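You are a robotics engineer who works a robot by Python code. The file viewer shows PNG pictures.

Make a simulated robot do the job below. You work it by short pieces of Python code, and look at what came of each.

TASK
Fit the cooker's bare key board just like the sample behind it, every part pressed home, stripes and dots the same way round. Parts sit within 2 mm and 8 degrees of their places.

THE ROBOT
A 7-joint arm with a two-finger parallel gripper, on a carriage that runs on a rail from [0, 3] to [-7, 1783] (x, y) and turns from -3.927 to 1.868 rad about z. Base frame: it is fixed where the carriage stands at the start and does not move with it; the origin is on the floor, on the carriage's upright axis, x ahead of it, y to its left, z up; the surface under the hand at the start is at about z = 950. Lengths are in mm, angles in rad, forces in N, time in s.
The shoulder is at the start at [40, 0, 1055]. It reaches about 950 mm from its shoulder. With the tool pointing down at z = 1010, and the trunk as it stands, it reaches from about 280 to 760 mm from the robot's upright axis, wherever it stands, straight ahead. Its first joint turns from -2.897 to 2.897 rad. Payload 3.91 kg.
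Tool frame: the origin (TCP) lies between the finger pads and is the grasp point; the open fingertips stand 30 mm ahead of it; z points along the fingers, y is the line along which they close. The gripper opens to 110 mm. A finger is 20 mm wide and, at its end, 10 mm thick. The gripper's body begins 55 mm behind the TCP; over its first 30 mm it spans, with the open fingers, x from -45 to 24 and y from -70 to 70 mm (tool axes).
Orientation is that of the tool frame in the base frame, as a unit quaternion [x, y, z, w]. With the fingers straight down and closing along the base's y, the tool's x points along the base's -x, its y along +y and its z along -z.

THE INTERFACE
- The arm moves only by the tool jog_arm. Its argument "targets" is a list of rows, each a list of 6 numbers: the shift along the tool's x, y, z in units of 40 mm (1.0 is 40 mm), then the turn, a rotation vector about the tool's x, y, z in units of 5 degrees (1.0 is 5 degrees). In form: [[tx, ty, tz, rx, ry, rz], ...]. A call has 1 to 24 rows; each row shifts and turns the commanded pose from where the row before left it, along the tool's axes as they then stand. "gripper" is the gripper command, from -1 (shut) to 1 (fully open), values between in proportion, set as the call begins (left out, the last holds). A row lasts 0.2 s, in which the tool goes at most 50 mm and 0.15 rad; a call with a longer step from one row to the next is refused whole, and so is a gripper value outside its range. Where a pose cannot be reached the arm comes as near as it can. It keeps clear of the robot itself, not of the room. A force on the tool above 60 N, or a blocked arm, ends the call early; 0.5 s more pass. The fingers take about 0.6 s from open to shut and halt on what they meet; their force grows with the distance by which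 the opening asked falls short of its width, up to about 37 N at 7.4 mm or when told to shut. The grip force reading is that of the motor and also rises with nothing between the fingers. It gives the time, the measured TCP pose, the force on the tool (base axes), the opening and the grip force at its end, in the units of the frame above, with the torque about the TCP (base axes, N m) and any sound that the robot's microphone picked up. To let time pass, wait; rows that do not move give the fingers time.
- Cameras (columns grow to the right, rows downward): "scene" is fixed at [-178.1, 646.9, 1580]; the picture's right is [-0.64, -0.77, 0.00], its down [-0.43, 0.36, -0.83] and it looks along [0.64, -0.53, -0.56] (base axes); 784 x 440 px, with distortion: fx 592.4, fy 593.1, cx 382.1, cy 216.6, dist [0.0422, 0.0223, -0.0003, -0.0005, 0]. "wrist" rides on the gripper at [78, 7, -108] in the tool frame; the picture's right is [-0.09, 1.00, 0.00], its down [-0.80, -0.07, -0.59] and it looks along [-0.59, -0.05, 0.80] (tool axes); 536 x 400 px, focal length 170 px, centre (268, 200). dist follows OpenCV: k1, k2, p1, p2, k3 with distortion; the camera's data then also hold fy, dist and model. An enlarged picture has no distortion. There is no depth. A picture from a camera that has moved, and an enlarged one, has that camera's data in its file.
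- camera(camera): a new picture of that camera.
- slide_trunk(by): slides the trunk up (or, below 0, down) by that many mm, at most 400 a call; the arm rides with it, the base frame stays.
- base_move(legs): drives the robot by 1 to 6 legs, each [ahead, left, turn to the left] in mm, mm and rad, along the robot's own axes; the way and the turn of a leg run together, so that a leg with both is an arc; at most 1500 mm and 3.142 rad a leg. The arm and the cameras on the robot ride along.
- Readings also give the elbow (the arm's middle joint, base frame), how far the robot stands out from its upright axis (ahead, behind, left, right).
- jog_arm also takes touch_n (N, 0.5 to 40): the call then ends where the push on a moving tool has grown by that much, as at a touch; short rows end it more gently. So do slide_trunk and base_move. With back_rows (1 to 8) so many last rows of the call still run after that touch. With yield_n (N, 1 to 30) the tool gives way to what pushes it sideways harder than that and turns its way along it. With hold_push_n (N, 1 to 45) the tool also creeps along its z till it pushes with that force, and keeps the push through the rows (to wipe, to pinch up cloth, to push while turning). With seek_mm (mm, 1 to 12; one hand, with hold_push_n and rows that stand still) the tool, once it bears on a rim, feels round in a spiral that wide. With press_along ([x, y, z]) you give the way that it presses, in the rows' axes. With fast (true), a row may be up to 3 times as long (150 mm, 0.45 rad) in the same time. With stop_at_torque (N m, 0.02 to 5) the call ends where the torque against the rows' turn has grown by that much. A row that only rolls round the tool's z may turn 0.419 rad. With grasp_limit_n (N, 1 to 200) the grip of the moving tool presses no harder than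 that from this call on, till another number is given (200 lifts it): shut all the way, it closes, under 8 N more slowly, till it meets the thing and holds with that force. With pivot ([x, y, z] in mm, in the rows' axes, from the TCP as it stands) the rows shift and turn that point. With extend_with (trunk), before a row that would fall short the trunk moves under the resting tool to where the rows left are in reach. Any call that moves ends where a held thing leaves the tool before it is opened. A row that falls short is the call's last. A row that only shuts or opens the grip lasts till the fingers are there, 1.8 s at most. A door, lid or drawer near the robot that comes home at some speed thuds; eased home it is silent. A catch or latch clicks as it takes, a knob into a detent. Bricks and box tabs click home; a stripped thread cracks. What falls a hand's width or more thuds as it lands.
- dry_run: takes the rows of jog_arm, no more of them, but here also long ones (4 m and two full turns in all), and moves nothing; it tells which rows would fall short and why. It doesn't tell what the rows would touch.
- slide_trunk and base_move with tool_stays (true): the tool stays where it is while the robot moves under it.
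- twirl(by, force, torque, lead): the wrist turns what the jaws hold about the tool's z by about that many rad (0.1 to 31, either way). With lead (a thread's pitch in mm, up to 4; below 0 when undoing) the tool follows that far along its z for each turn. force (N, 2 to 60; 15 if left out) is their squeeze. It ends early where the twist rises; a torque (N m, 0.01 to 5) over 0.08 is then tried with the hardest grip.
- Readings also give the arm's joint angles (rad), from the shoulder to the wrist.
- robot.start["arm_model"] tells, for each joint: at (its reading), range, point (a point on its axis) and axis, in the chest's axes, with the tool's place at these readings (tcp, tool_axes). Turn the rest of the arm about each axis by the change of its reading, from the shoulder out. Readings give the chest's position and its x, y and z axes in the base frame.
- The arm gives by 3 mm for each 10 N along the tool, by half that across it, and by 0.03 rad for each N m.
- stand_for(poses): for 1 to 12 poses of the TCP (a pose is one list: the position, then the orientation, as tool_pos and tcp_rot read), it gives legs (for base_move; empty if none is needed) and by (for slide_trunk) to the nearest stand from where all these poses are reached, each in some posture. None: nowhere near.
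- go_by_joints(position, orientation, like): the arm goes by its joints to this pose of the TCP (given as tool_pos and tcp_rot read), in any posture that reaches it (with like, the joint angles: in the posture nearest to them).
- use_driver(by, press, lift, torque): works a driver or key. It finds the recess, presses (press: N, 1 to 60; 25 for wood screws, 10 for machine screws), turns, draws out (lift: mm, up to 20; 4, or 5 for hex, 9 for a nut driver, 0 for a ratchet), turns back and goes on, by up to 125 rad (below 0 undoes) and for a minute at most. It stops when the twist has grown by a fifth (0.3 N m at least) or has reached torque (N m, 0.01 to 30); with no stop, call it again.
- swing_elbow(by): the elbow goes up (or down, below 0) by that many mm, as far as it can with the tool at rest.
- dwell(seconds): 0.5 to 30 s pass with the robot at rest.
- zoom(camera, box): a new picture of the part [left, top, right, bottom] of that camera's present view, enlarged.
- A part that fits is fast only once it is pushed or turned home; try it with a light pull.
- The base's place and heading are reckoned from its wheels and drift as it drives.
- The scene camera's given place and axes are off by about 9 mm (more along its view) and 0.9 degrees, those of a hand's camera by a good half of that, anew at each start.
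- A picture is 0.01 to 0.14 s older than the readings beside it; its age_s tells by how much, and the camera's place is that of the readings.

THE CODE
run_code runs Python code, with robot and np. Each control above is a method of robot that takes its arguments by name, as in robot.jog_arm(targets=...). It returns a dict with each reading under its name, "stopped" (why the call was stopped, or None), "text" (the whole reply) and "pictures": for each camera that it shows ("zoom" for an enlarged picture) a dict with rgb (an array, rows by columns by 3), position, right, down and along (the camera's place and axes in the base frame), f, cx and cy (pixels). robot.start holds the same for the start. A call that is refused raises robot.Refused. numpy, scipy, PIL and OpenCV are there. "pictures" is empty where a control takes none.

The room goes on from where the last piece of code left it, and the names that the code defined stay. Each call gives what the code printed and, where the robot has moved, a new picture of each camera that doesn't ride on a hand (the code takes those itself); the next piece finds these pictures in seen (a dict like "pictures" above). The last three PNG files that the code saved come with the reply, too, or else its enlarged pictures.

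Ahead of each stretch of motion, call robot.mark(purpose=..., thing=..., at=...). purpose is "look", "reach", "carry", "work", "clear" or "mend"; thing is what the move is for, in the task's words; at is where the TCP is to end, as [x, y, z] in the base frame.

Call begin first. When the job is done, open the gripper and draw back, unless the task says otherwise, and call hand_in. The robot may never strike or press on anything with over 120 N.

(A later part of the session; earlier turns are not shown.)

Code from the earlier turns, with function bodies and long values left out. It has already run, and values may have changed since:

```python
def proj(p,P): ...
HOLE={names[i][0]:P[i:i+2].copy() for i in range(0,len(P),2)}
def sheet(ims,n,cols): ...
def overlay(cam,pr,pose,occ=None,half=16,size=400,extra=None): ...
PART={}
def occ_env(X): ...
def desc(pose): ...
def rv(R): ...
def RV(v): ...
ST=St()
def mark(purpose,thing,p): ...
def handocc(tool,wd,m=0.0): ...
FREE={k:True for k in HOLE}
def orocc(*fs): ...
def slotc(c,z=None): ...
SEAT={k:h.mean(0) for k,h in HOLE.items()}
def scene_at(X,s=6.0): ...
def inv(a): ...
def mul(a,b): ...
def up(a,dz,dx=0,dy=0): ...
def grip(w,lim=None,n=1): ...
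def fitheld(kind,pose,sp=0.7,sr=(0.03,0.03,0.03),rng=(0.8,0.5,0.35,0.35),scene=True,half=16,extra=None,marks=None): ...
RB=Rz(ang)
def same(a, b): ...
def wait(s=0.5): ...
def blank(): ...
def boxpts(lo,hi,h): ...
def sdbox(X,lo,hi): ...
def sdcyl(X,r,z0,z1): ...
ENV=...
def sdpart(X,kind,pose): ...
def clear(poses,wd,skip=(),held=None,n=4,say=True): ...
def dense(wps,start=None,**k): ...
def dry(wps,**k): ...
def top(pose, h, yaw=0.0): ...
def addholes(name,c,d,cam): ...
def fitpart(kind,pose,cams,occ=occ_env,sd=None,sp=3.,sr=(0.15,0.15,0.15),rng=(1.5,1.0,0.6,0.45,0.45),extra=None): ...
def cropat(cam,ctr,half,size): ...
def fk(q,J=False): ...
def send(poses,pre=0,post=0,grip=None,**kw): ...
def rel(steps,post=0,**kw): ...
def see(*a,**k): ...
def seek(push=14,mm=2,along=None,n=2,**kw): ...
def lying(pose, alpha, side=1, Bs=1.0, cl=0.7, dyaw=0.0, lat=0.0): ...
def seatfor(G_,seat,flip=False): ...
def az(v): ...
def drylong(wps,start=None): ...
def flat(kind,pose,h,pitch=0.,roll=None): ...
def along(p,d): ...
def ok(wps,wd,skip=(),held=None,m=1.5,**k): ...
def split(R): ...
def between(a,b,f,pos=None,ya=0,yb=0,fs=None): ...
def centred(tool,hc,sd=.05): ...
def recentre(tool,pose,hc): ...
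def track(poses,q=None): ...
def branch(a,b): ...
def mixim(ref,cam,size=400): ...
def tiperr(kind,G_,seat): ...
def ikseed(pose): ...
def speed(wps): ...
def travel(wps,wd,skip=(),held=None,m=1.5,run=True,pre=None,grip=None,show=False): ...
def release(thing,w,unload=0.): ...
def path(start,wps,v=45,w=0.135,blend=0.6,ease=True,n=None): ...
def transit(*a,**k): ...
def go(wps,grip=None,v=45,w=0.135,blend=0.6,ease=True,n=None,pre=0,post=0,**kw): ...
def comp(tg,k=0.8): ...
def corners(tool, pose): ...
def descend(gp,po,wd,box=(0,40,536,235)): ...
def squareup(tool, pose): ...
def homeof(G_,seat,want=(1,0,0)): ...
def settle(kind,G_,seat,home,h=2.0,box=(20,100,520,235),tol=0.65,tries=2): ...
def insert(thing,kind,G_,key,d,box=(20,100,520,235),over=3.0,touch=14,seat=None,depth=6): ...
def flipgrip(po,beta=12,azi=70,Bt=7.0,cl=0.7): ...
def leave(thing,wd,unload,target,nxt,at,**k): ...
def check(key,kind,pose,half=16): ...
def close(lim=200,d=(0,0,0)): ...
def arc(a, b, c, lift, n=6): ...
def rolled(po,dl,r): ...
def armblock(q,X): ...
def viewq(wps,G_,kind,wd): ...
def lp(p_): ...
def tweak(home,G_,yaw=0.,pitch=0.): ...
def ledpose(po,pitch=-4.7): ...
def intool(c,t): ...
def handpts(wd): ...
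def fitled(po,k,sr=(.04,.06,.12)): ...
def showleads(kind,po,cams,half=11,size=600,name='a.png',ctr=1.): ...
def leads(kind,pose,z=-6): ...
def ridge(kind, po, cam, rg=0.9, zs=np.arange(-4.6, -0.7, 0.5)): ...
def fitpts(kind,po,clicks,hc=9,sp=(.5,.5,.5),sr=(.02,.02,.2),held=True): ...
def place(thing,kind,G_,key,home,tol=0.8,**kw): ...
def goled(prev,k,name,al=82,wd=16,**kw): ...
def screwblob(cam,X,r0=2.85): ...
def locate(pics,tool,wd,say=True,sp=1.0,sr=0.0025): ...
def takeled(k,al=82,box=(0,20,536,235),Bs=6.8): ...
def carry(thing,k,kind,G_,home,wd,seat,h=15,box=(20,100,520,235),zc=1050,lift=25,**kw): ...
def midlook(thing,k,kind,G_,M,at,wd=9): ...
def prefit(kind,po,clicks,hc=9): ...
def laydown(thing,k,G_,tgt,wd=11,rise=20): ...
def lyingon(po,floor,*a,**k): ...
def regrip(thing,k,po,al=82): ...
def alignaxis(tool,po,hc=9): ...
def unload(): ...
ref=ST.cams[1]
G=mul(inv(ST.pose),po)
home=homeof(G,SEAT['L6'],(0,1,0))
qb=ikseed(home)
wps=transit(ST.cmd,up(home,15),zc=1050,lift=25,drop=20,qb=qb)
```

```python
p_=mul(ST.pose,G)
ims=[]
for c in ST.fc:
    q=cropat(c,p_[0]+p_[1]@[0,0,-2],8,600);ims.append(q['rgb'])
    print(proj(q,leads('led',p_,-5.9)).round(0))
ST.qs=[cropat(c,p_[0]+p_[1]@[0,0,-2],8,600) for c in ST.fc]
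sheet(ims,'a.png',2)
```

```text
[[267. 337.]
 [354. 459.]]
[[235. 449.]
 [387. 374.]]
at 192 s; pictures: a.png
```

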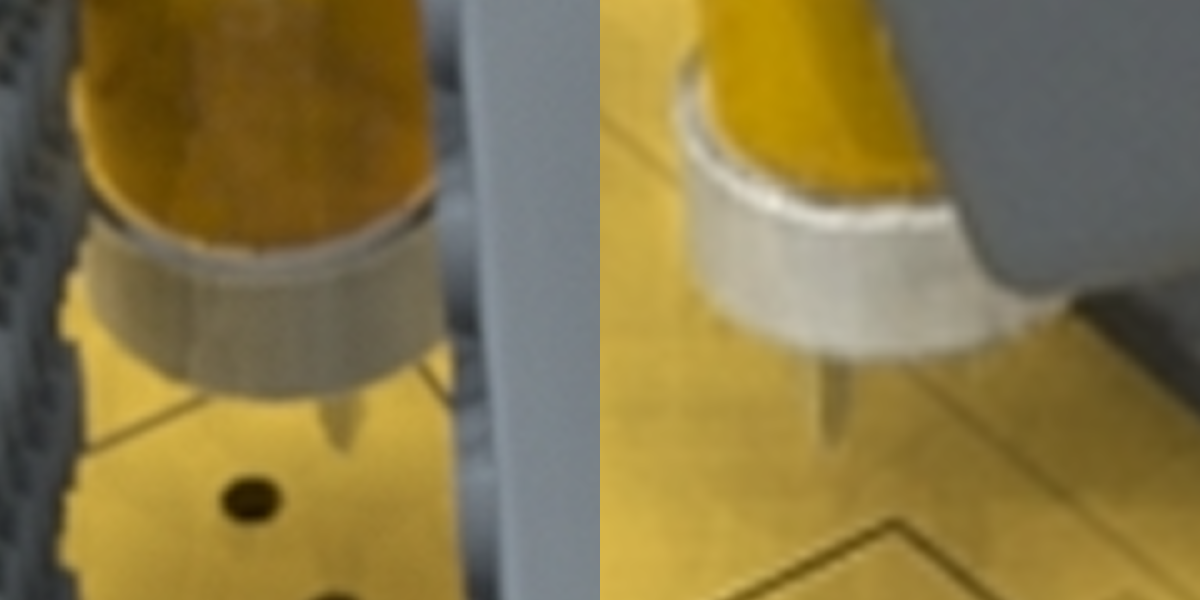

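```python
ck=[(0,(344,452)),(1,(231,449)),(1,(378,366))]
po=fitpts('led',p_,ck,sp=(.3,.3,.3),sr=(.02,.02,.06))
G2=mul(inv(ST.pose),po);h2=homeof(G2,SEAT['L6'],(0,1,0));print((h2[0]-home[0]).round(2),np.degrees(rv(h2[1]@home[1].T)).round(1))
print(drylong([up(h2,8),up(h2,-3)]))
blank()
```

```text
at [430.7  241.11 990.48] yaw -178.2 tilt [ 0.5 -0.3] moved [-0.06  0.21  0.29]
s [26.96  7.46] height [66.84 47.34] lateral 0.06
[-0.93  0.28 -0.28] [-0.3 -0.7 -1.7]
every row is in reach
at 192 s; pictures: scene, z.png
```

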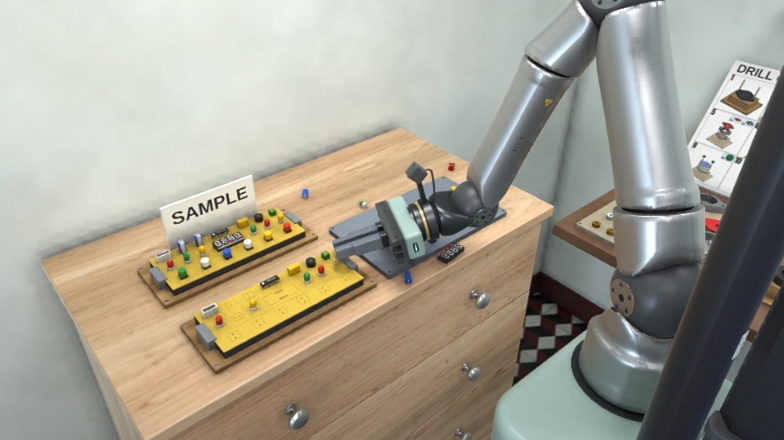

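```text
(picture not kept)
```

```python
G=G2
def keepR(home,G_,seat):
    p_=mul(home,G_);t=p_[0]-3*p_[1][:,2]+[0,0,3];return (home[0]+seat+[0,0,.05]-t,home[1])
home=keepR(home,G,SEAT['L6'])
ref=ST.cams[1]
r,p_=place('yellow LED','led',G,'L6',home,over=3.5)
```

```text
t 192.8 pos [ 418.4  220.  1006.6] F [-1.0, 0.1, -0.4] T [0.01, -0.03, -0.02] w 8.4 gf 28.7 stop None {'mean force': [0.24, -0.02, -0.37], "joints allow a turn about the tool's z of": [4.014, -3.142]}
   fix: 6 holes 4 screws, res 0.3/0.9, shift [-0.7 -0.6  0.4] sd [0.07 0.1  0.11] 
   actual-cmd [-0.66 -0.94  0.03] [ 2.5 -2.8 -1.6]
  tips off [-0.51  1.35  1.54]
t 193.5 pos [ 419.8  220.  1005.7] F [0.4, -0.1, 0.1] T [-0.01, -0.01, 0.01] w 8.4 gf 28.4 stop None {'mean force': [-0.27, 0.02, -0.07], "joints allow a turn about the tool's z of": [4.014, -3.142]}
   fix: 6 holes 4 screws, res 0.2/1.4, shift [-0.5 -0.7  0.5] sd [0.07 0.09 0.11] 
   actual-cmd [ 0.08 -1.71  0.21] [ 1.7 -2.1 -0.8]
  tips off [ 0.7  -0.79  1.56]
t 194.2 pos [ 419.4  219.1 1004.3] F [0.5, -1.5, 1.5] T [-0.01, -0.04, -0.01] w 8.4 gf 28.3 stop None {'mean force': [0.45, -1.3, 1.76], "joints allow a turn about the tool's z of": [4.014, -3.142]}
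   fix: 6 holes 4 screws, res 0.3/0.8, shift [-0.5 -0.3  0.2] sd [0.07 0.09 0.11] 
   actual-cmd [ 0.22 -1.35 -0.56] [ 2.1 -3.4 -2.6]
  tips off [0.23 0.36 0.66]
t 196.0 pos [419.2 219.  998.2] F [-0.2, 0.3, 8.4] T [0.16, -0.11, -0.01] w 8.3 gf 29.5 stop None {'mean force': [0.44, -0.9, 8.63], "joints allow a turn about the tool's z of": [4.014, -3.142], 'heard': 'snap'}
   fix: 9 holes 4 screws, res 0.2/1.5, shift [-0.8  0.1  0.1] sd [0.03 0.07 0.09] 
   actual-cmd [ 0.18 -0.86  2.41] [ 9.5 -7.8  0.5]
  seat off [ 0.07  0.68 -0.3 ] at [430.88 244.36 974.04] yaw -178.1 tilt [ 0.3 -0.9] snap
at 196 s; pictures: scene, a.png
```

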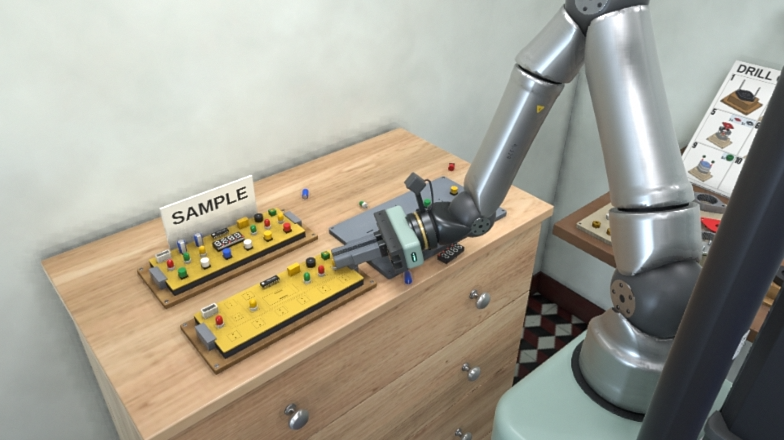

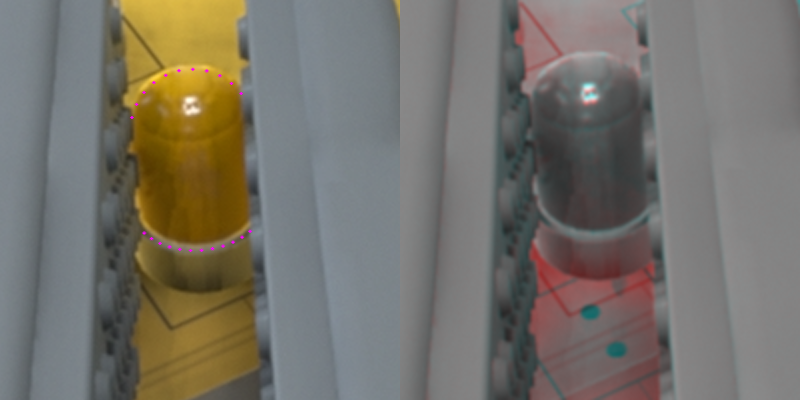

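```python
PART['yelB']=['led',(SEAT['L6'].copy(),RB)];print(ST.done)
try: ST.done.append('yelB')
except Exception as e: print(e)
for k in HOLE:
    if k.startswith('t'): print(k,np.round(HOLE[k],1).tolist() if len(HOLE[k])<4 else len(HOLE[k]),FREE.get(k))
for k,v in PART.items(): print(k,v[0],desc(v[1]))
print(ENV)
po=PART['grnA'][1]
for al in (78,80,82,84):
    gp=lying(po,al,Bs=6.8,cl=0.35);print(al,corners(gp,po),ikseed(gp).round(2))
blank()
```

```text
['conn', 'ic', 'film', 'trim', 'buz', 'L1', 'L3', 'L5', 'L4']
trim [[460.7, 245.8, 974.3], [460.8, 239.8, 974.3]] False
t1 [[397.5, -74.1, 960.4], [397.5, -79.1, 960.4]] True
t2 [[397.4, -39.3, 960.4], [397.4, -44.3, 960.4]] True
t3 [[397.3, -4.4, 960.4], [397.3, -9.4, 960.4]] True
t4 [[397.1, 30.8, 960.4], [397.1, 24.8, 960.4]] True
t5 [[437.8, -68.4, 960.4], [437.9, -76.0, 960.4]] True
t6 [[437.7, -28.7, 960.4], [437.7, -33.7, 960.4]] True
t7 [[437.5, 9.8, 960.4], [437.5, 4.8, 960.4]] True
t8 [[439.4, 143.9, 960.4], [434.4, 143.9, 960.4]] True
t9 [[485.7, -40.0, 960.4], [477.7, -40.0, 960.4]] True
t10 [[481.3, 41.7, 960.4], [481.4, 27.7, 960.4]] True
t11 [[483.7, 73.3, 960.4], [478.7, 73.3, 960.4]] True
t12 [[522.9, 37.8, 960.4], [522.9, 32.8, 960.4]] True
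tconn [[396.6, 148.3, 960.4], [396.7, 133.3, 960.4]] True
redA led at [430.45 270.94 974.34] yaw 0.2 tilt [0. 0.]
redB led at [430.11 444.63 974.34] yaw 0.2 tilt [0. 0.]
yelA led at [429.86 391.43 974.34] yaw 0.2 tilt [0. 0.]
grnA led at [562.73  79.53 956.38] top-azimuth -1.7 pitch -4.4 roll(y up) 100.3
grnB led at [430.36 297.65 974.34] yaw 0.2 tilt [0. 0.]
yelB led at [430.81 243.68 974.34] yaw 0.2 tilt [0. 0.]
capA cap at [679.78 138.78 956.55] top-azimuth 144.0 pitch 0.0 roll(y up) -0.0
capB cap at [346.49 162.13 956.55] top-azimuth -35.8 pitch 0.0 roll(y up) 0.0
trim trim at [460.96 242.88 974.39] yaw 0.2 tilt [0. 0.]
rbtn btn at [ 568.21 -157.3   956.92] top-azimuth 127.1 pitch -1.2 roll(y up) 89.5
buz buz at [460.66 270.75 974.36] yaw 0.2 tilt [0. 0.]
film film at [460.83 301.6  974.39] yaw 0.2 tilt [0. 0.]
ic ic at [462.33 344.68 974.39] yaw 0.2 tilt [0. 0.]
disp disp at [351.44  61.92 956.53] yaw -172.4 tilt [-0.2  0.3]
conn conn at [459.95 444.45 974.44] yaw 0.2 tilt [0. 0.]
ybtn btn at [481.84 -75.81 960.58] yaw -0.9 tilt [-0.5  0.3]
gbtn btn at [481.54  -4.32 960.56] yaw 0.1 tilt [0.3 0.4]
wbtn1 btn at [437.46  46.59 960.55] yaw 0.9 tilt [-0.6  0.4]
bbtn btn at [396.93  63.36 960.65] yaw 0.3 tilt [-0.1  0.2]
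wbtn2 btn at [396.87  99.75 960.55] yaw -0.3 tilt [-0.5  0.4]
{'table': ((337, -204, 0), (790, 580, 950.5)), 'tray': ((374, -110, 940), (545, 180, np.float64(960.4062656091837))), 'holder': ((373, 205.5, 940), (484, 484, np.float64(960.6062656091838))), 'board': ((381.5, 224.8, 940), (475.7, 464.2, np.float64(974.3414400541147))), 'clampR': ((409, 214.5, 940), (449, 228.5, 977)), 'clampL': ((408, 460.5, 940), (448.5, 474.5, 977)), 'sholder': ((537.5, 206, 940), (649, 485, np.float64(960.6062656091838))), 'sboard': ((546, 225, 940), (641, 465, np.float64(974.3414400541147))), 'sclamp': ((573.5, 215, 940), (614, 229, 977)), 'sign': ((641, 262, 940), (646, 428, 1056)), 'wall': ((802, -900, 0), (900, 1500, 2500)), 'knobs': ((295, -120, 830), (340, 480, 895))}
78 s [26.36  6.8 ] height [0.35 6.01] lateral 0.00 [-0.12  0.71  0.02  1.36  0.04  1.35 -2.99]
80 s [26.5  6.8] height [0.35 5.33] lateral 0.00 [-0.12  0.69  0.01  1.4   0.03  1.31 -2.99]
82 s [26.61  6.8 ] height [0.35 4.65] lateral -0.00 [-0.12  0.67  0.01  1.43  0.03  1.26 -2.99]
84 s [26.69  6.8 ] height [0.35 3.97] lateral 0.00 [-0.13  0.64  0.01  1.46  0.02  1.21 -2.99]
at 196 s; pictures: z.png
```

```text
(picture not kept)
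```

```python
ST.done[-1]='L6'
po=PART['grnA'][1];gp=lying(po,82,Bs=6.8,cl=0.3)
c0=ST.cmd;ST.cmd=up(c0,unload()+.2);wps=transit(ST.cmd,up(gp,15),zc=1055,lift=28,drop=18)
good=travel(wps,16,skip=(),run=False,show=True);print(drylong(wps+[gp]));ST.cmd=c0
blank()
```

```text
[[ 0.43  0.46  0.61  2.53  2.09  1.01  0.08]
 [ 0.44  0.4   0.62  2.52  2.06  1.01  0.13]
 [ 0.46  0.39  0.6   2.48  1.95  1.03  0.06]
 [ 0.47  0.41  0.57  2.42  1.79  1.06 -0.09]
 [ 0.48  0.43  0.55  2.34  1.64  1.1  -0.24]
 [ 0.48  0.45  0.53  2.26  1.51  1.13 -0.4 ]
 [ 0.48  0.47  0.51  2.18  1.38  1.16 -0.56]
 [ 0.48  0.5   0.51  2.09  1.25  1.19 -0.71]
 [ 0.47  0.52  0.51  2.01  1.13  1.22 -0.87]
 [ 0.47  0.55  0.51  1.92  1.    1.25 -1.03]
 [ 0.46  0.57  0.52  1.84  0.88  1.27 -1.19]
 [ 0.45  0.59  0.53  1.76  0.76  1.3  -1.35]
 [ 0.43  0.61  0.54  1.68  0.63  1.33 -1.51]
 [ 0.42  0.63  0.56  1.6   0.5   1.35 -1.68]
 [ 0.39  0.65  0.58  1.53  0.37  1.38 -1.85]
 [ 0.37  0.67  0.6   1.48  0.24  1.39 -2.02]
 [ 0.35  0.69  0.61  1.43  0.1   1.41 -2.2 ]
 [ 0.32  0.7   0.63  1.4  -0.05  1.41 -2.37]
 [ 0.29  0.71  0.63  1.38 -0.19  1.41 -2.55]
 [ 0.27  0.72  0.64  1.39 -0.32  1.38 -2.69]
 [ 0.26  0.73  0.63  1.41 -0.35  1.35 -2.71]
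 [ 0.26  0.73  0.63  1.41 -0.35  1.34 -2.71]]
w 0.28 max joint step [0.03 0.05 0.03 0.09 0.16 0.03 0.18] end q [ 0.26  0.73  0.63  1.41 -0.35  1.34 -2.71]
clear: finger-yelB 2.5@0, finger-trim 8.5@0, finger-clampR 9.4@0, body-tray 9.9@0
22 rows; every row is in reach
every row is in reach
at 196 s; pictures: scene, z.png
```

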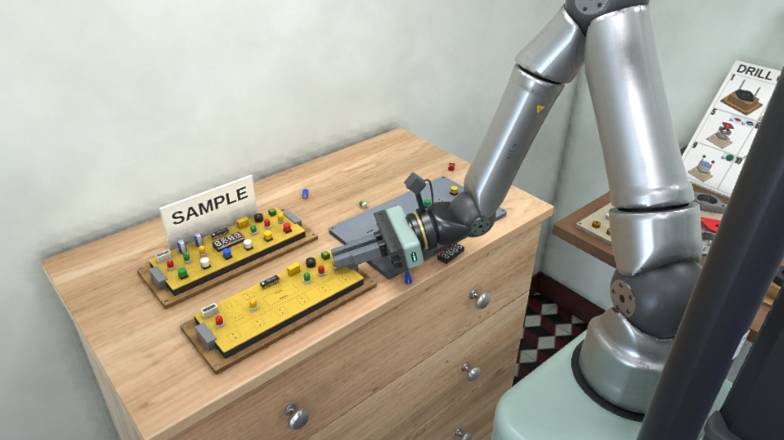

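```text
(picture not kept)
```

```python
ims=goled('yellow LED','grnA','green LED',al=82,wd=16)
ims.append(check('L6','led',PART['yelB'][1]))
sheet(ims,'a.png',3)
```

```text
w 0.28 max joint step [0.03 0.05 0.03 0.09 0.16 0.03 0.18] end q [ 0.26  0.73  0.63  1.41 -0.35  1.34 -2.71]
clear: finger-yelB 2.5@0, finger-trim 8.5@0, finger-clampR 9.4@0, body-tray 9.9@0
22 rows; every row is in reach
t 196.8 pos [419.2 219.8 997.7] F [0.5, 0.2, -0.9] T [-0.01, 0.03, -0.03] w 16.3 gf 0.1 stop None {'mean force': [-0.16, 0.07, -0.31], "joints allow a turn about the tool's z of": [4.014, -3.142]}
t 201.7 pos [584.2  78.  997.1] F [-0.2, -0.2, -0.7] T [0.0, 0.03, 0.02] w 16.3 gf 0.0 stop None {'mean force': [-0.01, 0.07, 0.2], "joints allow a turn about the tool's z of": [6.283, -0.698]}
q [0.276, 0.737, 0.648, 1.421, -0.361, 1.333, -2.705]
   fix: 2 holes 2 screws, res 0.3/0.8, shift [1.5 0.2 0.5] sd [0.11 0.1  0.16] 
   actual-cmd [-1.03 -1.02 -0.37] [-1.  -1.3  1.6]
at [562.76  79.53 956.3 ] top-azimuth -1.6 pitch -3.9 roll(y up) 98.5 [ 0.03 -0.01 -0.08]
L6 seated [ 0.06  0.37 -0.09] at [430.87 244.05 974.25] yaw 0.2 tilt [ 0.7 -0.1]
at 202 s; pictures: scene, a.png
```

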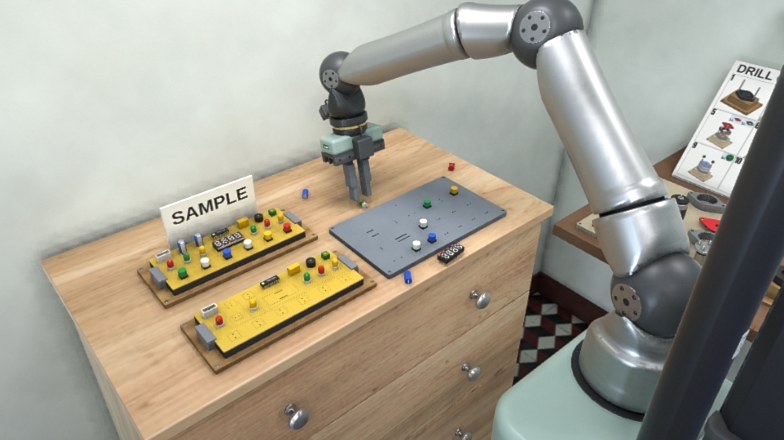

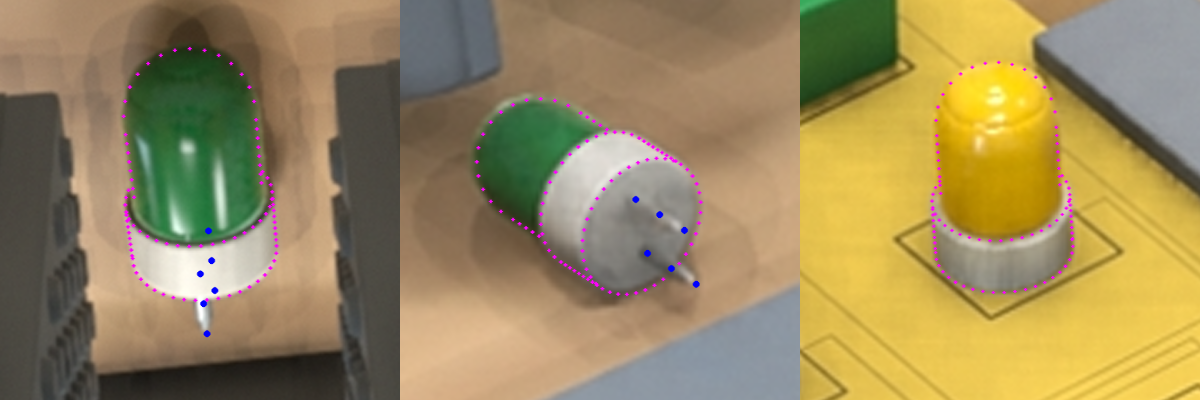

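```python
pc=takeled('grnA',al=82);ref=ST.cams[1]
```

```text
t 202.8 pos [586.   80.6 983.3] F [0.5, -1.1, 0.2] T [-0.01, 0.02, -0.01] w 14.4 gf 0.1 stop None {'mean force': [-0.07, 0.23, -0.33], "joints allow a turn about the tool's z of": [6.283, -0.698]}
   fix: 0 holes 2 screws, res 0.3/0.5, shift [ 0.4  0.4 -0. ] sd [0.56 0.42 0.46] DOUBTFUL
   actual-cmd [-1.86  0.55 -0.07] [-0.5 -5.1 -1.3]
LED as seen by the hand [-0.07  0.32  0.  ] s [25.74  5.92] height [0.59 4.62] lateral 1.04
t 203.3 pos [584.8  78.9 980.5] F [-0.5, 0.6, 0.0] T [0.02, -0.02, 0.0] w 14.4 gf 0.1 stop None {"joints allow a turn about the tool's z of": [6.283, -0.698]}
t 204.0 pos [585.1  79.4 980.5] F [0.2, -0.6, 0.0] T [-0.03, -0.01, -0.02] w 8.4 gf 27.6 stop None {'mean force': [-0.02, -0.03, 0.05], "joints allow a turn about the tool's z of": [6.283, -0.698]}
   fix: 3 holes 2 screws, res 0.1/0.4, shift [ 0.7  0.6 -0.2] sd [0.17 0.19 0.17] 
   actual-cmd [-1.03  0.74 -0.37] [-0.9 -4.1 -1.3]
s [27.37  7.56] height [0.06 4.1 ] lateral 0.07
at 204 s; pictures: scene, a.png
```

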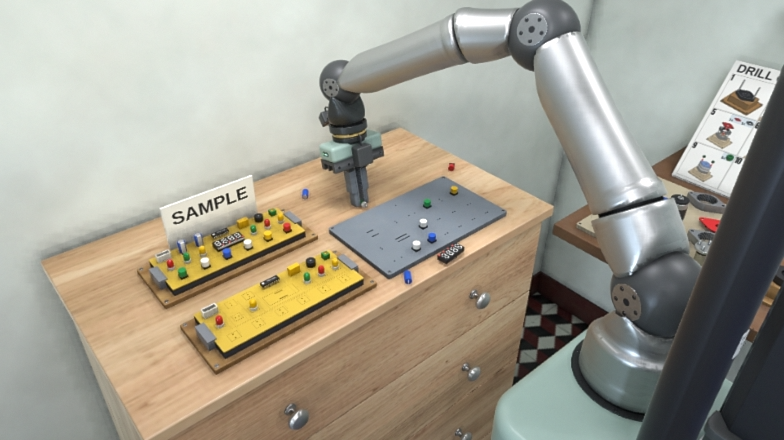

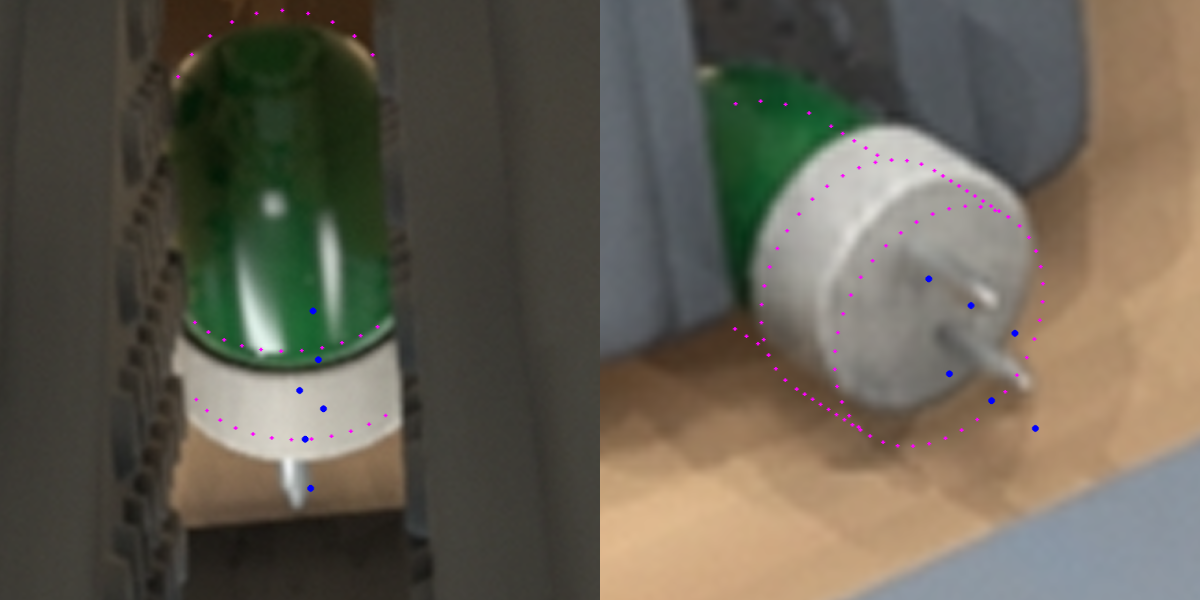

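```python
ck=[(0,(297,504)),(1,(395,300)),(1,(431,385))]
po=fitpts('led',prefit('led',up(pc,1.5),ck),ck,sr=(.03,.06,.1))
showleads('led',po,ST.fc,half=13,ctr=3)
G=mul(inv(ST.pose),po);print(G[0].round(2),G[1].round(3),'alpha',np.degrees(np.arccos(-G[1][2,2])))
for key in('t1','t2','t6'):
  h0=homeof(G,SEAT[key],(0,1,0))
  for pit in(0,4,6,8):
    h=tweak(h0,G,0,pit);print(key,pit,h[1][:,2].round(3),end=' ');clear([up(h,2)],8.4,skip=('grnA',),n=3)
```

```text
prefit [ 0.55  0.04  0.09 -0.19] [ 0.7 -0.  -0.2  0.2  0.2 -0.3]
at [563.15  80.29 958.11] top-azimuth -1.5 pitch -3.9 roll(y up) 108.7 moved [-0.09  0.04  0.03]
s [27.03  7.22] height [0.06 4.1 ] lateral -0.02
[-17.55  -0.01  28.08] [[ 0.041 -0.129  0.991]
 [-0.947 -0.32  -0.002]
 [ 0.317 -0.939 -0.136]] alpha 82.20140056044208
t1 0 [-0.321  0.937 -0.136] clear: body-table -3.5@0, finger-tray 9.2@0, wrist-table 9.4@0
t1 4 [-0.317  0.926 -0.204] clear: body-table 2.8@0, finger-tray 9.0@0, wrist-table 18.7@0
t1 6 [-0.315  0.919 -0.239] clear: body-table 6.1@0, finger-tray 8.9@0, finger-table 18.8@0
t1 8 [-0.312  0.91  -0.272] clear: finger-tray 8.7@0, body-table 9.3@0, finger-table 18.6@0
t2 0 [-0.321  0.937 -0.136] clear: body-table -3.5@0, body-tray 6.8@0, wrist-table 8.6@0
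t2 4 [-0.317  0.926 -0.204] clear: body-table 2.8@0, finger-tray 9.0@0, body-tray 9.9@0
t2 6 [-0.315  0.919 -0.239] clear: body-table 6.1@0, finger-tray 8.9@0, body-tray 10.4@0
t2 8 [-0.312  0.91  -0.272] clear: finger-tray 8.7@0, body-table 9.3@0, body-tray 11.0@0
t6 0 [-0.321  0.937 -0.136] clear: body-table -3.5@0, body-tray -1.0@0, finger-ybtn 3.4@0
t6 4 [-0.317  0.926 -0.204] clear: body-tray -0.3@0, body-table 2.8@0, finger-ybtn 7.0@0
t6 6 [-0.315  0.919 -0.239] clear: body-tray 0.1@0, body-table 6.1@0, finger-ybtn 8.8@0
t6 8 [-0.312  0.91  -0.272] clear: body-tray 2.0@0, finger-tray 8.7@0, body-table 9.3@0
at 204 s; pictures: a.png
```

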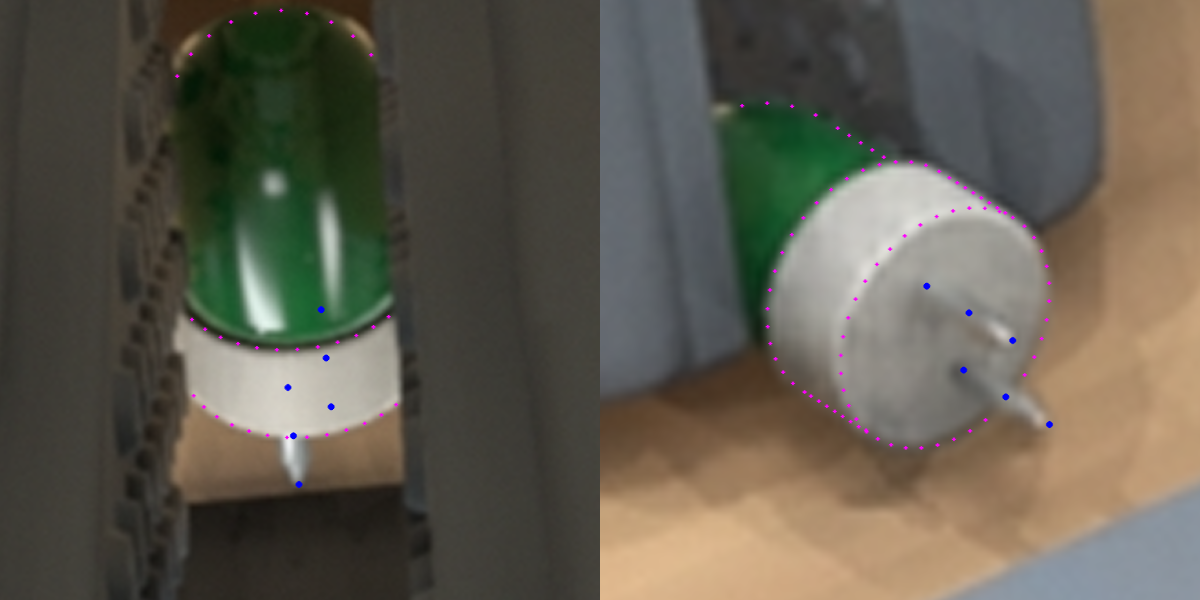

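```python
def seedy(pose):
    q=np.array([0.46,0.44,0.64,2.53,2.08,1.0,0.1]);f=fk(q);dv=rv(f[1].T@pose[1])
    return track([(f[0]+(pose[0]-f[0])*t,f[1]@RV(dv*t)) for t in np.linspace(.05,1,20)],q)[-1]
home=tweak(homeof(G,SEAT['t2'],(0,1,0)),G,0,5);qb=seedy(home);print(home[0].round(1),qb.round(2))
wps=transit(ST.cmd,up(home,15),zc=1050,lift=25,drop=20,qb=qb)
travel(wps,8.4,skip=('grnA',),held=('led',G),run=False,show=True,m=-1)
print(drylong(wps+[home]))
blank()
```

```text
[405.  -63.7 983.8] [0.78 0.74 0.31 1.87 0.61 1.66 0.5 ]
[[ 0.27  0.74  0.64  1.42 -0.37  1.32 -2.7 ]
 [ 0.27  0.73  0.64  1.41 -0.35  1.35 -2.68]
 [ 0.27  0.71  0.61  1.39 -0.29  1.41 -2.54]
 [ 0.28  0.69  0.57  1.38 -0.2   1.47 -2.35]
 [ 0.28  0.68  0.53  1.38 -0.13  1.52 -2.16]
 [ 0.28  0.67  0.48  1.39 -0.05  1.56 -1.98]
 [ 0.29  0.66  0.43  1.4   0.02  1.61 -1.79]
 [ 0.3   0.65  0.38  1.42  0.1   1.64 -1.6 ]
 [ 0.3   0.64  0.33  1.45  0.17  1.67 -1.42]
 [ 0.31  0.63  0.28  1.48  0.24  1.7  -1.23]
 [ 0.32  0.62  0.23  1.51  0.31  1.73 -1.05]
 [ 0.33  0.62  0.18  1.55  0.37  1.75 -0.86]
 [ 0.33  0.61  0.13  1.59  0.44  1.78 -0.68]
 [ 0.34  0.61  0.07  1.63  0.5   1.8  -0.5 ]
 [ 0.35  0.61  0.02  1.68  0.56  1.82 -0.33]
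 [ 0.36  0.61 -0.03  1.73  0.61  1.84 -0.15]
 [ 0.37  0.62 -0.09  1.78  0.67  1.86  0.02]
 [ 0.38  0.64 -0.14  1.83  0.71  1.88  0.18]
 [ 0.38  0.66 -0.18  1.87  0.75  1.88  0.3 ]
 [ 0.39  0.68 -0.19  1.88  0.76  1.86  0.31]
 [ 0.39  0.7  -0.18  1.88  0.76  1.86  0.3 ]]
w 0.25 max joint step [0.01 0.02 0.05 0.05 0.08 0.06 0.19] end q [ 0.39  0.7  -0.18  1.88  0.76  1.86  0.3 ]
clear: finger-table 3.2@0, held-table 5.0@0, held-tray 8.6@62, body-tray 14.7@62
21 rows; every row is in reach
every row is in reach
at 204 s; pictures: scene, z.png
```

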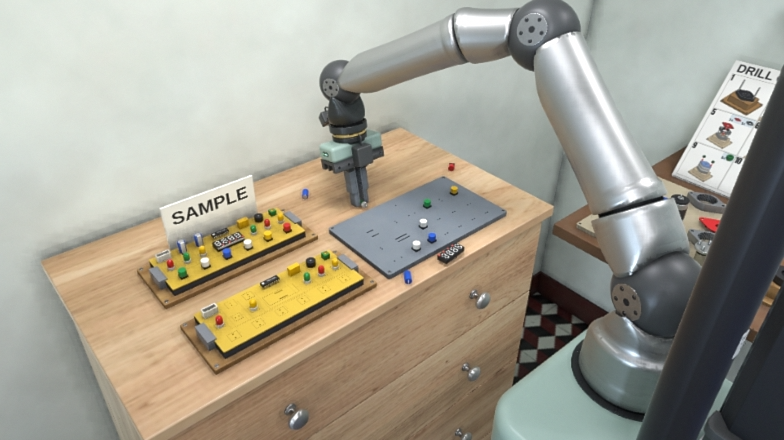

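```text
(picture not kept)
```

```python
mark('carry','green LED',home[0])
if travel(wps,8.4,skip=('grnA',),held=('led',G),m=1.5):
    see(box=(20,100,520,235),near=mul(ST.pose,G)[0]+[0,0,4]);p_=mul(ST.pose,G);print('tips',tiperr('led',G,SEAT['t2']).round(2),ST.good)
    ST.fc=[ST.cams[1],scene_at(p_[0])]
    sheet(showleads('led',p_,ST.fc,half=13,ctr=3,size=500,name=None)+[mixim(ref,ST.cams[1],500)],'a.png',3)
    clear([ST.pose],8.4,skip=('grnA',))
```

```text
w 0.25 max joint step [0.01 0.02 0.05 0.05 0.08 0.06 0.19] end q [ 0.39  0.7  -0.18  1.88  0.76  1.86  0.3 ]
clear: finger-table 3.2@0, held-table 5.0@0, held-tray 8.6@62, body-tray 14.7@62
21 rows; every row is in reach
t 208.7 pos [404.5 -64.7 997.2] F [0.5, 0.6, 0.3] T [0.0, -0.01, -0.04] w 8.4 gf 28.0 stop None {'mean force': [0.07, 0.27, -0.33], "joints allow a turn about the tool's z of": [2.793, -5.061]}
q [0.401, 0.698, -0.169, 1.878, 0.752, 1.848, 0.298]
   fix: 16 holes 3 screws, res 0.2/2.6, shift [-0.6 -0.1  0.4] sd [0.03 0.04 0.06] 
tool [404.09 -64.04 997.27] off aim [-0.89 -0.3  -1.51] [ 0.0034 -0.0036 -0.0013]
   actual-cmd [-0.89 -0.3  -1.51] [ 3.4 -3.6 -1.3]
tips [-0.67 -0.44  7.6 ] True
clear: body-tray 14.1@0, body-table 15.8@0, finger-tray 20.5@0, body-ybtn 23.4@0
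at 209 s; pictures: scene, a.png
```

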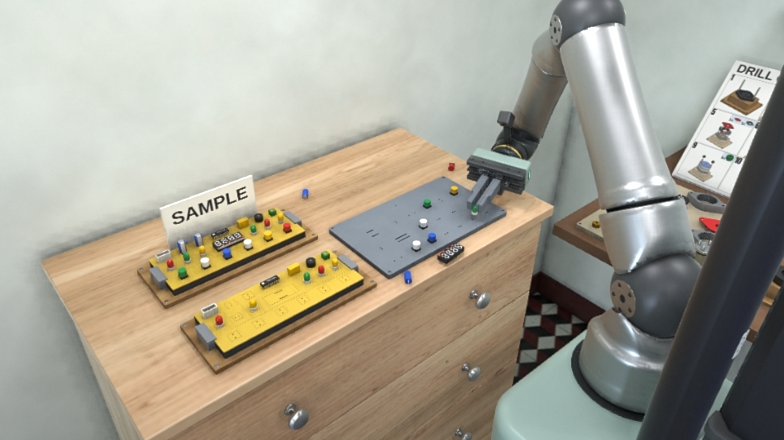

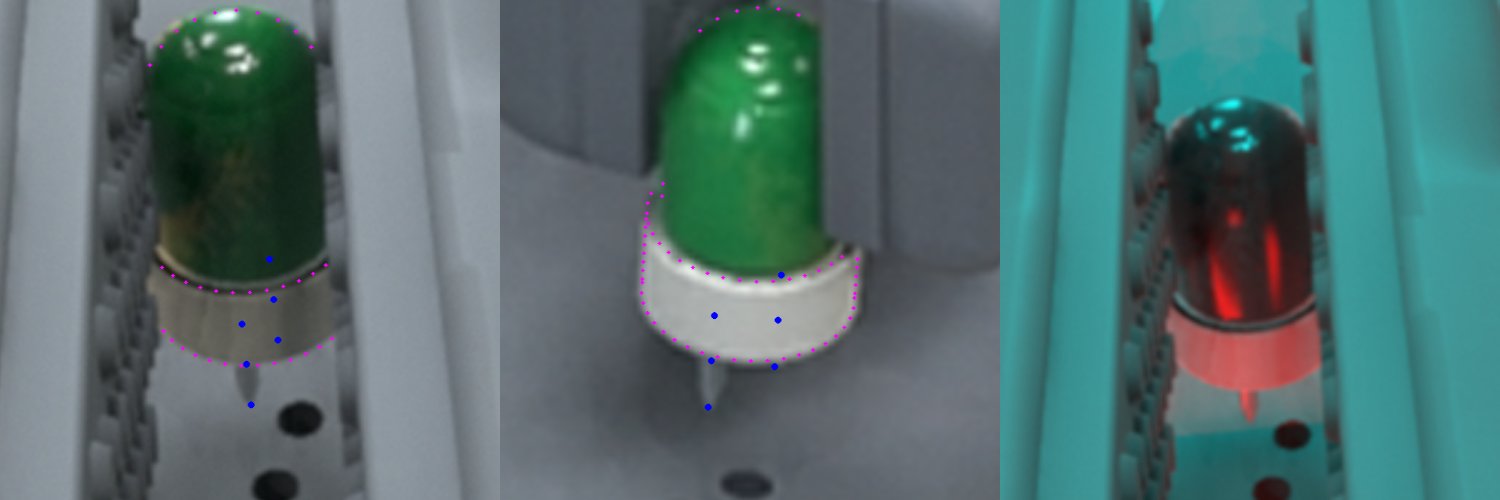

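```python
ref=ST.cams[1]
d=settle('led',G,SEAT['t2'],home,tol=0.7)
if np.hypot(*d[:2])<0.8:
    r,p_=insert('green LED','led',G,'t2',d,over=0.0,touch=4,depth=4.0)
    clear([ST.pose],8.4,skip=('grnA',))
    ST.fc=[ST.cams[1],scene_at(p_[0])]
    sheet(showleads('led',p_,ST.fc,half=13,ctr=3,size=500,name=None)+[mixim(ref,ST.cams[1],500)],'a.png',3)
else: blank()
```

```text
t 209.6 pos [406.2 -62.7 991.4] F [0.5, 0.5, 0.1] T [-0.02, -0.02, 0.0] w 8.4 gf 28.0 stop None {'mean force': [-0.12, 0.56, -0.39], "joints allow a turn about the tool's z of": [2.793, -4.887]}
   fix: 14 holes 2 screws, res 0.3/1.3, shift [-0.4 -0.   0.8] sd [0.03 0.05 0.07] 
   actual-cmd [ 0.6   0.44 -1.2 ] [-2.4  0.3 -1.3]
  tips off [1.36 0.33 2.  ]
t 210.3 pos [404.5 -63.6 991.8] F [-1.0, -0.5, 0.1] T [0.0, -0.04, -0.01] w 8.4 gf 28.0 stop None {'mean force': [-0.19, 0.06, -0.44], "joints allow a turn about the tool's z of": [2.793, -4.887]}
   fix: 14 holes 2 screws, res 0.2/1.1, shift [-0.3 -0.7  0.5] sd [0.03 0.05 0.07] 
   actual-cmd [ 0.36  0.54 -1.57] [-2.2  0.1 -1. ]
  tips off [-0.25  0.11  1.03]
t 212.1 pos [405.  -63.2 987.2] F [0.4, 1.3, -0.1] T [-0.01, -0.01, -0.03] w 8.4 gf 28.0 stop None {'mean force': [-0.03, -0.3, 0.28], "joints allow a turn about the tool's z of": [2.793, -4.887]}
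   fix: 14 holes 0 screws, res 0.3/0.9, shift [-0.4 -0.4  0.4] sd [0.03 0.05 0.07] 
   actual-cmd [ 0.01  0.74 -0.67] [-1.6  0.1 -0.8]
  seat off [-0.53  0.74  2.89] at [396.86 -41.04 963.3 ] yaw -179.8 tilt [-1.5  4.9] None
clear: body-table 5.5@0, finger-tray 9.7@0, body-tray 9.8@0, body-ybtn 19.1@0
at 212 s; pictures: scene, a.png
```

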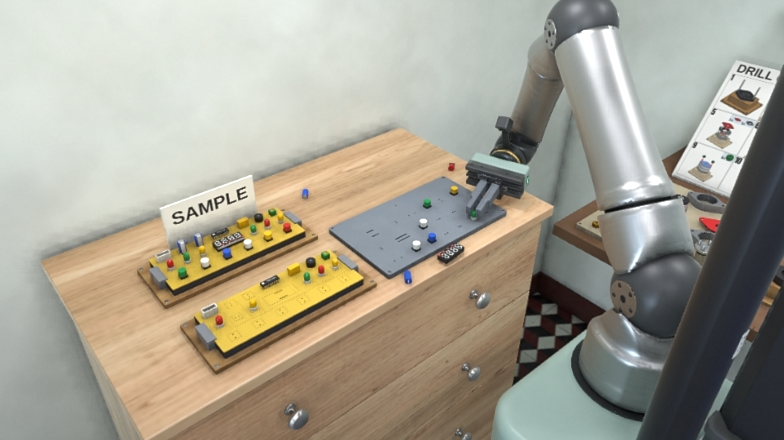

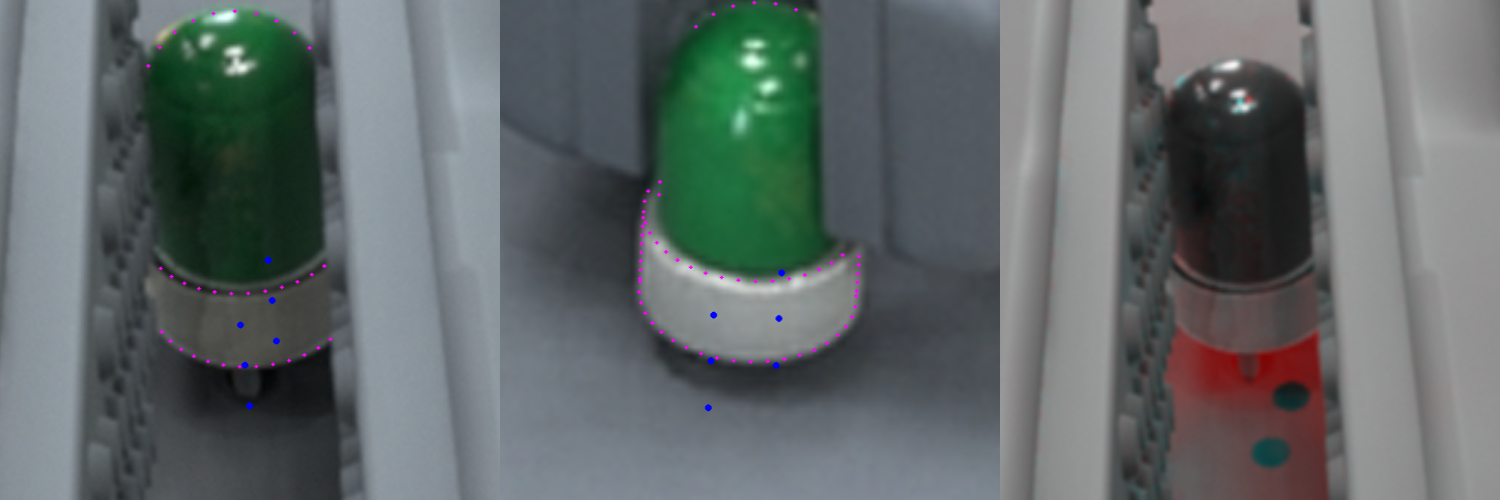

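```python
rel([(0,0,-1.4)],post=1)
PART['grnA']=['led',(SEAT['t2']+[0,0,.1],RB)]
gp=top(PART['grnA'][1],6.0)
c0=ST.cmd;wps=transit(ST.cmd,up(gp,14),zc=1020,lift=14,drop=8)
good=travel(wps,16,run=False,show=True);print([w[0].round(0) for w in wps])
blank()
```

```text
t 212.6 pos [403.6 -63.3 985. ] F [-0.1, 0.4, -0.4] T [-0.01, 0.03, -0.03] w 8.4 gf 27.6 stop None {"joints allow a turn about the tool's z of": [2.793, -4.887]}
[[ 0.38  0.71 -0.19  1.88  0.75  1.85  0.29]
 [ 0.36  0.66 -0.19  1.87  0.72  1.83  0.29]
 [ 0.33  0.61 -0.19  1.87  0.66  1.78  0.26]
 [ 0.3   0.57 -0.19  1.87  0.6   1.72  0.23]
 [ 0.27  0.52 -0.19  1.88  0.54  1.66  0.19]
 [ 0.24  0.47 -0.19  1.89  0.48  1.59  0.16]
 [ 0.21  0.42 -0.18  1.91  0.42  1.52  0.12]
 [ 0.18  0.38 -0.17  1.93  0.36  1.45  0.09]
 [ 0.15  0.33 -0.16  1.96  0.31  1.37  0.05]
 [ 0.12  0.28 -0.15  2.    0.26  1.29  0.02]
 [ 0.1   0.23 -0.14  2.04  0.2   1.2  -0.01]
 [ 0.08  0.19 -0.13  2.08  0.15  1.12 -0.05]
 [ 0.05  0.14 -0.12  2.13  0.1   1.02 -0.08]
 [ 0.04  0.1  -0.1   2.18  0.04  0.92 -0.11]
 [ 0.03  0.08 -0.1   2.22  0.01  0.85 -0.13]
 [ 0.03  0.08 -0.1   2.23  0.01  0.83 -0.13]]
w 0.135 max joint step [0.03 0.05 0.01 0.05 0.06 0.1  0.03] end q [ 0.03  0.08 -0.1   2.23  0.01  0.83 -0.13]
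clear: finger-grnA 2.8@0, body-table 7.3@0, body-tray 10.9@0, finger-tray 11.7@0
16 rows; every row is in reach
[array([ 405.,  -64., 1000.]), array([ 404.,  -61., 1008.]), array([ 403.,  -58., 1013.]), array([ 402.,  -56., 1017.]), array([ 401.,  -53., 1020.]), array([ 400.,  -50., 1022.]), array([ 399.,  -47., 1023.]), array([ 398.,  -45., 1022.]), array([ 397.,  -42., 1019.]), array([ 397.,  -42., 1011.])]
at 213 s; pictures: scene, z.png
```

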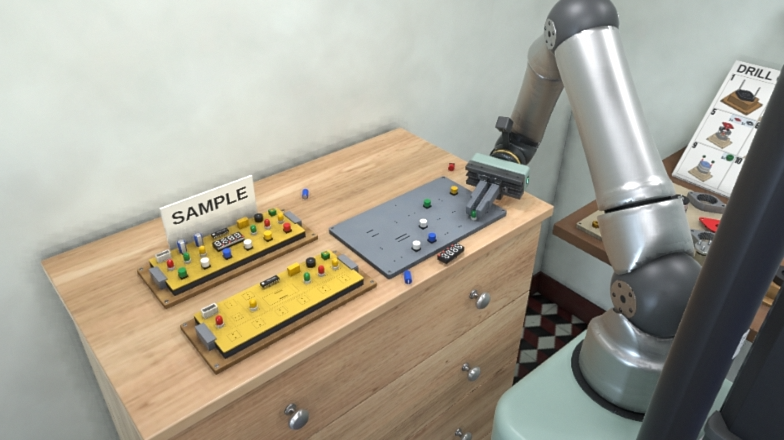

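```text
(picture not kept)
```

```python
release('green LED',16)
sc=scene_at(SEAT['t2']);oc=orocc(occ_env,handocc(ST.pose,16,.5))
pr,p_,d_,e=fitpart('led',up(PART['grnA'][1],.5),[sc],oc,sp=(.3,.3,1.5),sr=(.05,.05,.05),rng=(1.2,.8,.5,.4));print((p_[0]-SEAT['t2']).round(2),desc(p_))
ims=[overlay(sc,pr,p_,oc)]
if np.linalg.norm(p_[0]-SEAT['t2'])<1.3:
    mark('reach','green LED',gp[0]);go(wps,v=42,post=2)
    see(near=SEAT['t2']+[0,0,8]);oc=orocc(occ_env,handocc(ST.pose,16,.5));cams=[ST.cams[1],scene_at(SEAT['t2'])]
    pr,po,d_,e=fitpart('led',PART['grnA'][1],cams,oc,sp=(.5,.5,.3),sr=(.02,.02,.001),rng=(.8,.5,.4));print((po[0]-SEAT['t2']).round(2),desc(po))
    ims+=[overlay(c,pr,po,oc) for c in cams]
sheet(ims,'a.png',len(ims))
```

```text
t 213.2 pos [403.5 -63.3 985. ] F [0.0, -0.7, -0.7] T [0.02, -0.02, -0.01] w 16.4 gf 0.0 stop None {'mean force': [0.13, 0.08, -0.09], "joints allow a turn about the tool's z of": [2.793, -4.887]}
[-0.5  -0.39  0.42] at [396.89 -42.17 960.83] yaw 0.2 tilt [-1.3  2.2]
t 216.9 pos [ 397.   -43.2 1009.2] F [0.4, 1.1, -0.2] T [0.02, -0.02, 0.01] w 16.4 gf 0.0 stop None {'mean force': [-0.19, -0.08, 0.12], "joints allow a turn about the tool's z of": [3.142, -2.793]}
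   fix: 17 holes 1 screws, res 0.2/2.9, shift [-0.6 -0.9 -0. ] sd [0.03 0.02 0.03] 
tool [ 397.68  -42.09 1010.5 ] off aim [ 0.29 -0.31 -0.01] [-0.0008  0.0002 -0.0023]
   actual-cmd [ 0.29 -0.31 -0.01] [-0.8  0.2 -2.3]
[-0.69 -0.1   0.35] at [396.7  -41.88 960.76] yaw 0.2 tilt [-0.8  0. ]
at 217 s; pictures: scene, a.png
```

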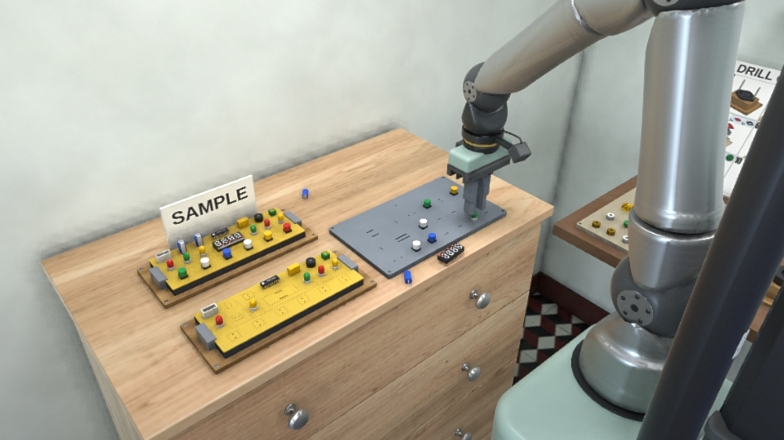

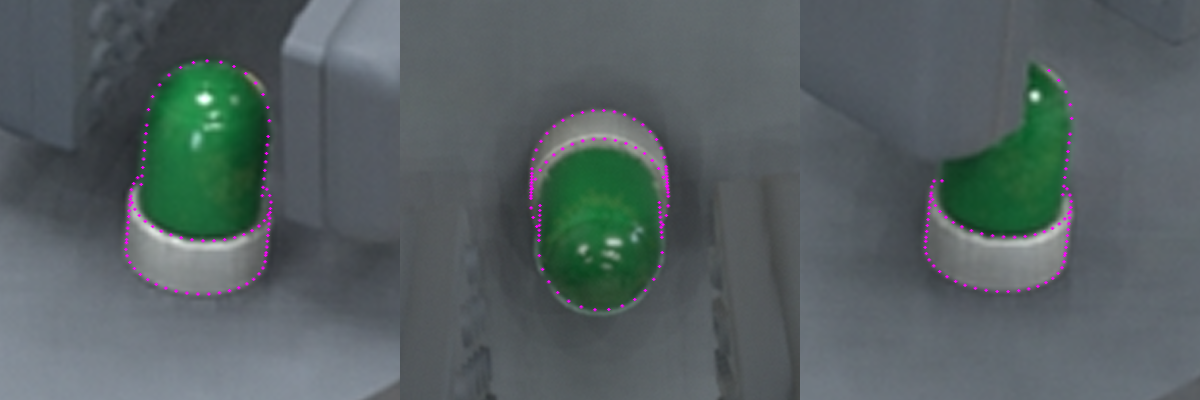

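```python
po=(np.array([396.9,-41.85,960.5]),RB);PART['grnA'][1]=po
gp=top(po,6.4);go([comp(gp)],v=9,grip=14,post=2);ST.aim=gp
see(near=po[0]+[0,0,8]);print('over seat',(ST.pose[0]-po[0]-[0,0,30]).round(2))
if abs(ST.pose[0][1]-po[0][1])<0.8 and ST.pose[0][2]-po[0][2]-30>5.5:
    close(30);see(near=po[0]+[0,0,8],say=False)
    p2=fitheld('led',recentre(ST.pose,po,9),sp=(.4,.4,.2),sr=(.02,.02,.001),extra=centred(ST.pose,9,.1));print((p2[0]-SEAT['t2']).round(2));ref=ST.cams[1]
    G=mul(inv(ST.pose),p2);print(G[0].round(2),G[1].round(3));sheet(ST.ims,'a.png',2)
else: blank()
```

```text
t 218.0 pos [397.8 -40.4 997.7] F [0.0, 0.2, 0.0] T [0.01, 0.02, -0.01] w 14.0 gf 0.1 stop None {'mean force': [0.07, 0.39, 0.05], "joints allow a turn about the tool's z of": [3.142, -2.967]}
   fix: 14 holes 1 screws, res 0.3/2.4, shift [-0.2 -0.8 -0.1] sd [0.04 0.02 0.03] 
tool [396.82 -41.52 996.59] off aim [-0.08  0.33 -0.31] [-0.0006  0.0003 -0.0031]
   actual-cmd [ 0.15  0.09 -0.32] [-0.9  0.4 -4. ]
over seat [-0.08  0.33  6.09]
t 218.9 pos [396.8 -41.5 996.6] F [0.8, -0.4, 0.1] T [0.04, 0.02, -0.04] w 8.8 gf 26.9 stop None {'mean force': [0.01, 0.08, 0.33], "joints allow a turn about the tool's z of": [3.142, -2.967]}
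   fix: 14 holes 1 screws, res 0.3/2.6, shift [-0.2 -0.6  0.1] sd [0.05 0.02 0.03] 
   actual-cmd [ 0.15  0.06 -0.27] [-0.9  0.2  3.1]
led at [396.66 -41.46 960.85] yaw 0.2 tilt [-0.4 -0.2] moved [-0.24  0.05  0.35] [ 0.2 -0.4 -0. ] 0.002 [32, 22]
[-0.73  0.32  0.44]
[ 0.16  0.1  35.79] [[-1.    -0.004  0.007]
 [-0.004  1.    -0.004]
 [-0.007 -0.004 -1.   ]]
at 219 s; pictures: scene, a.png
```

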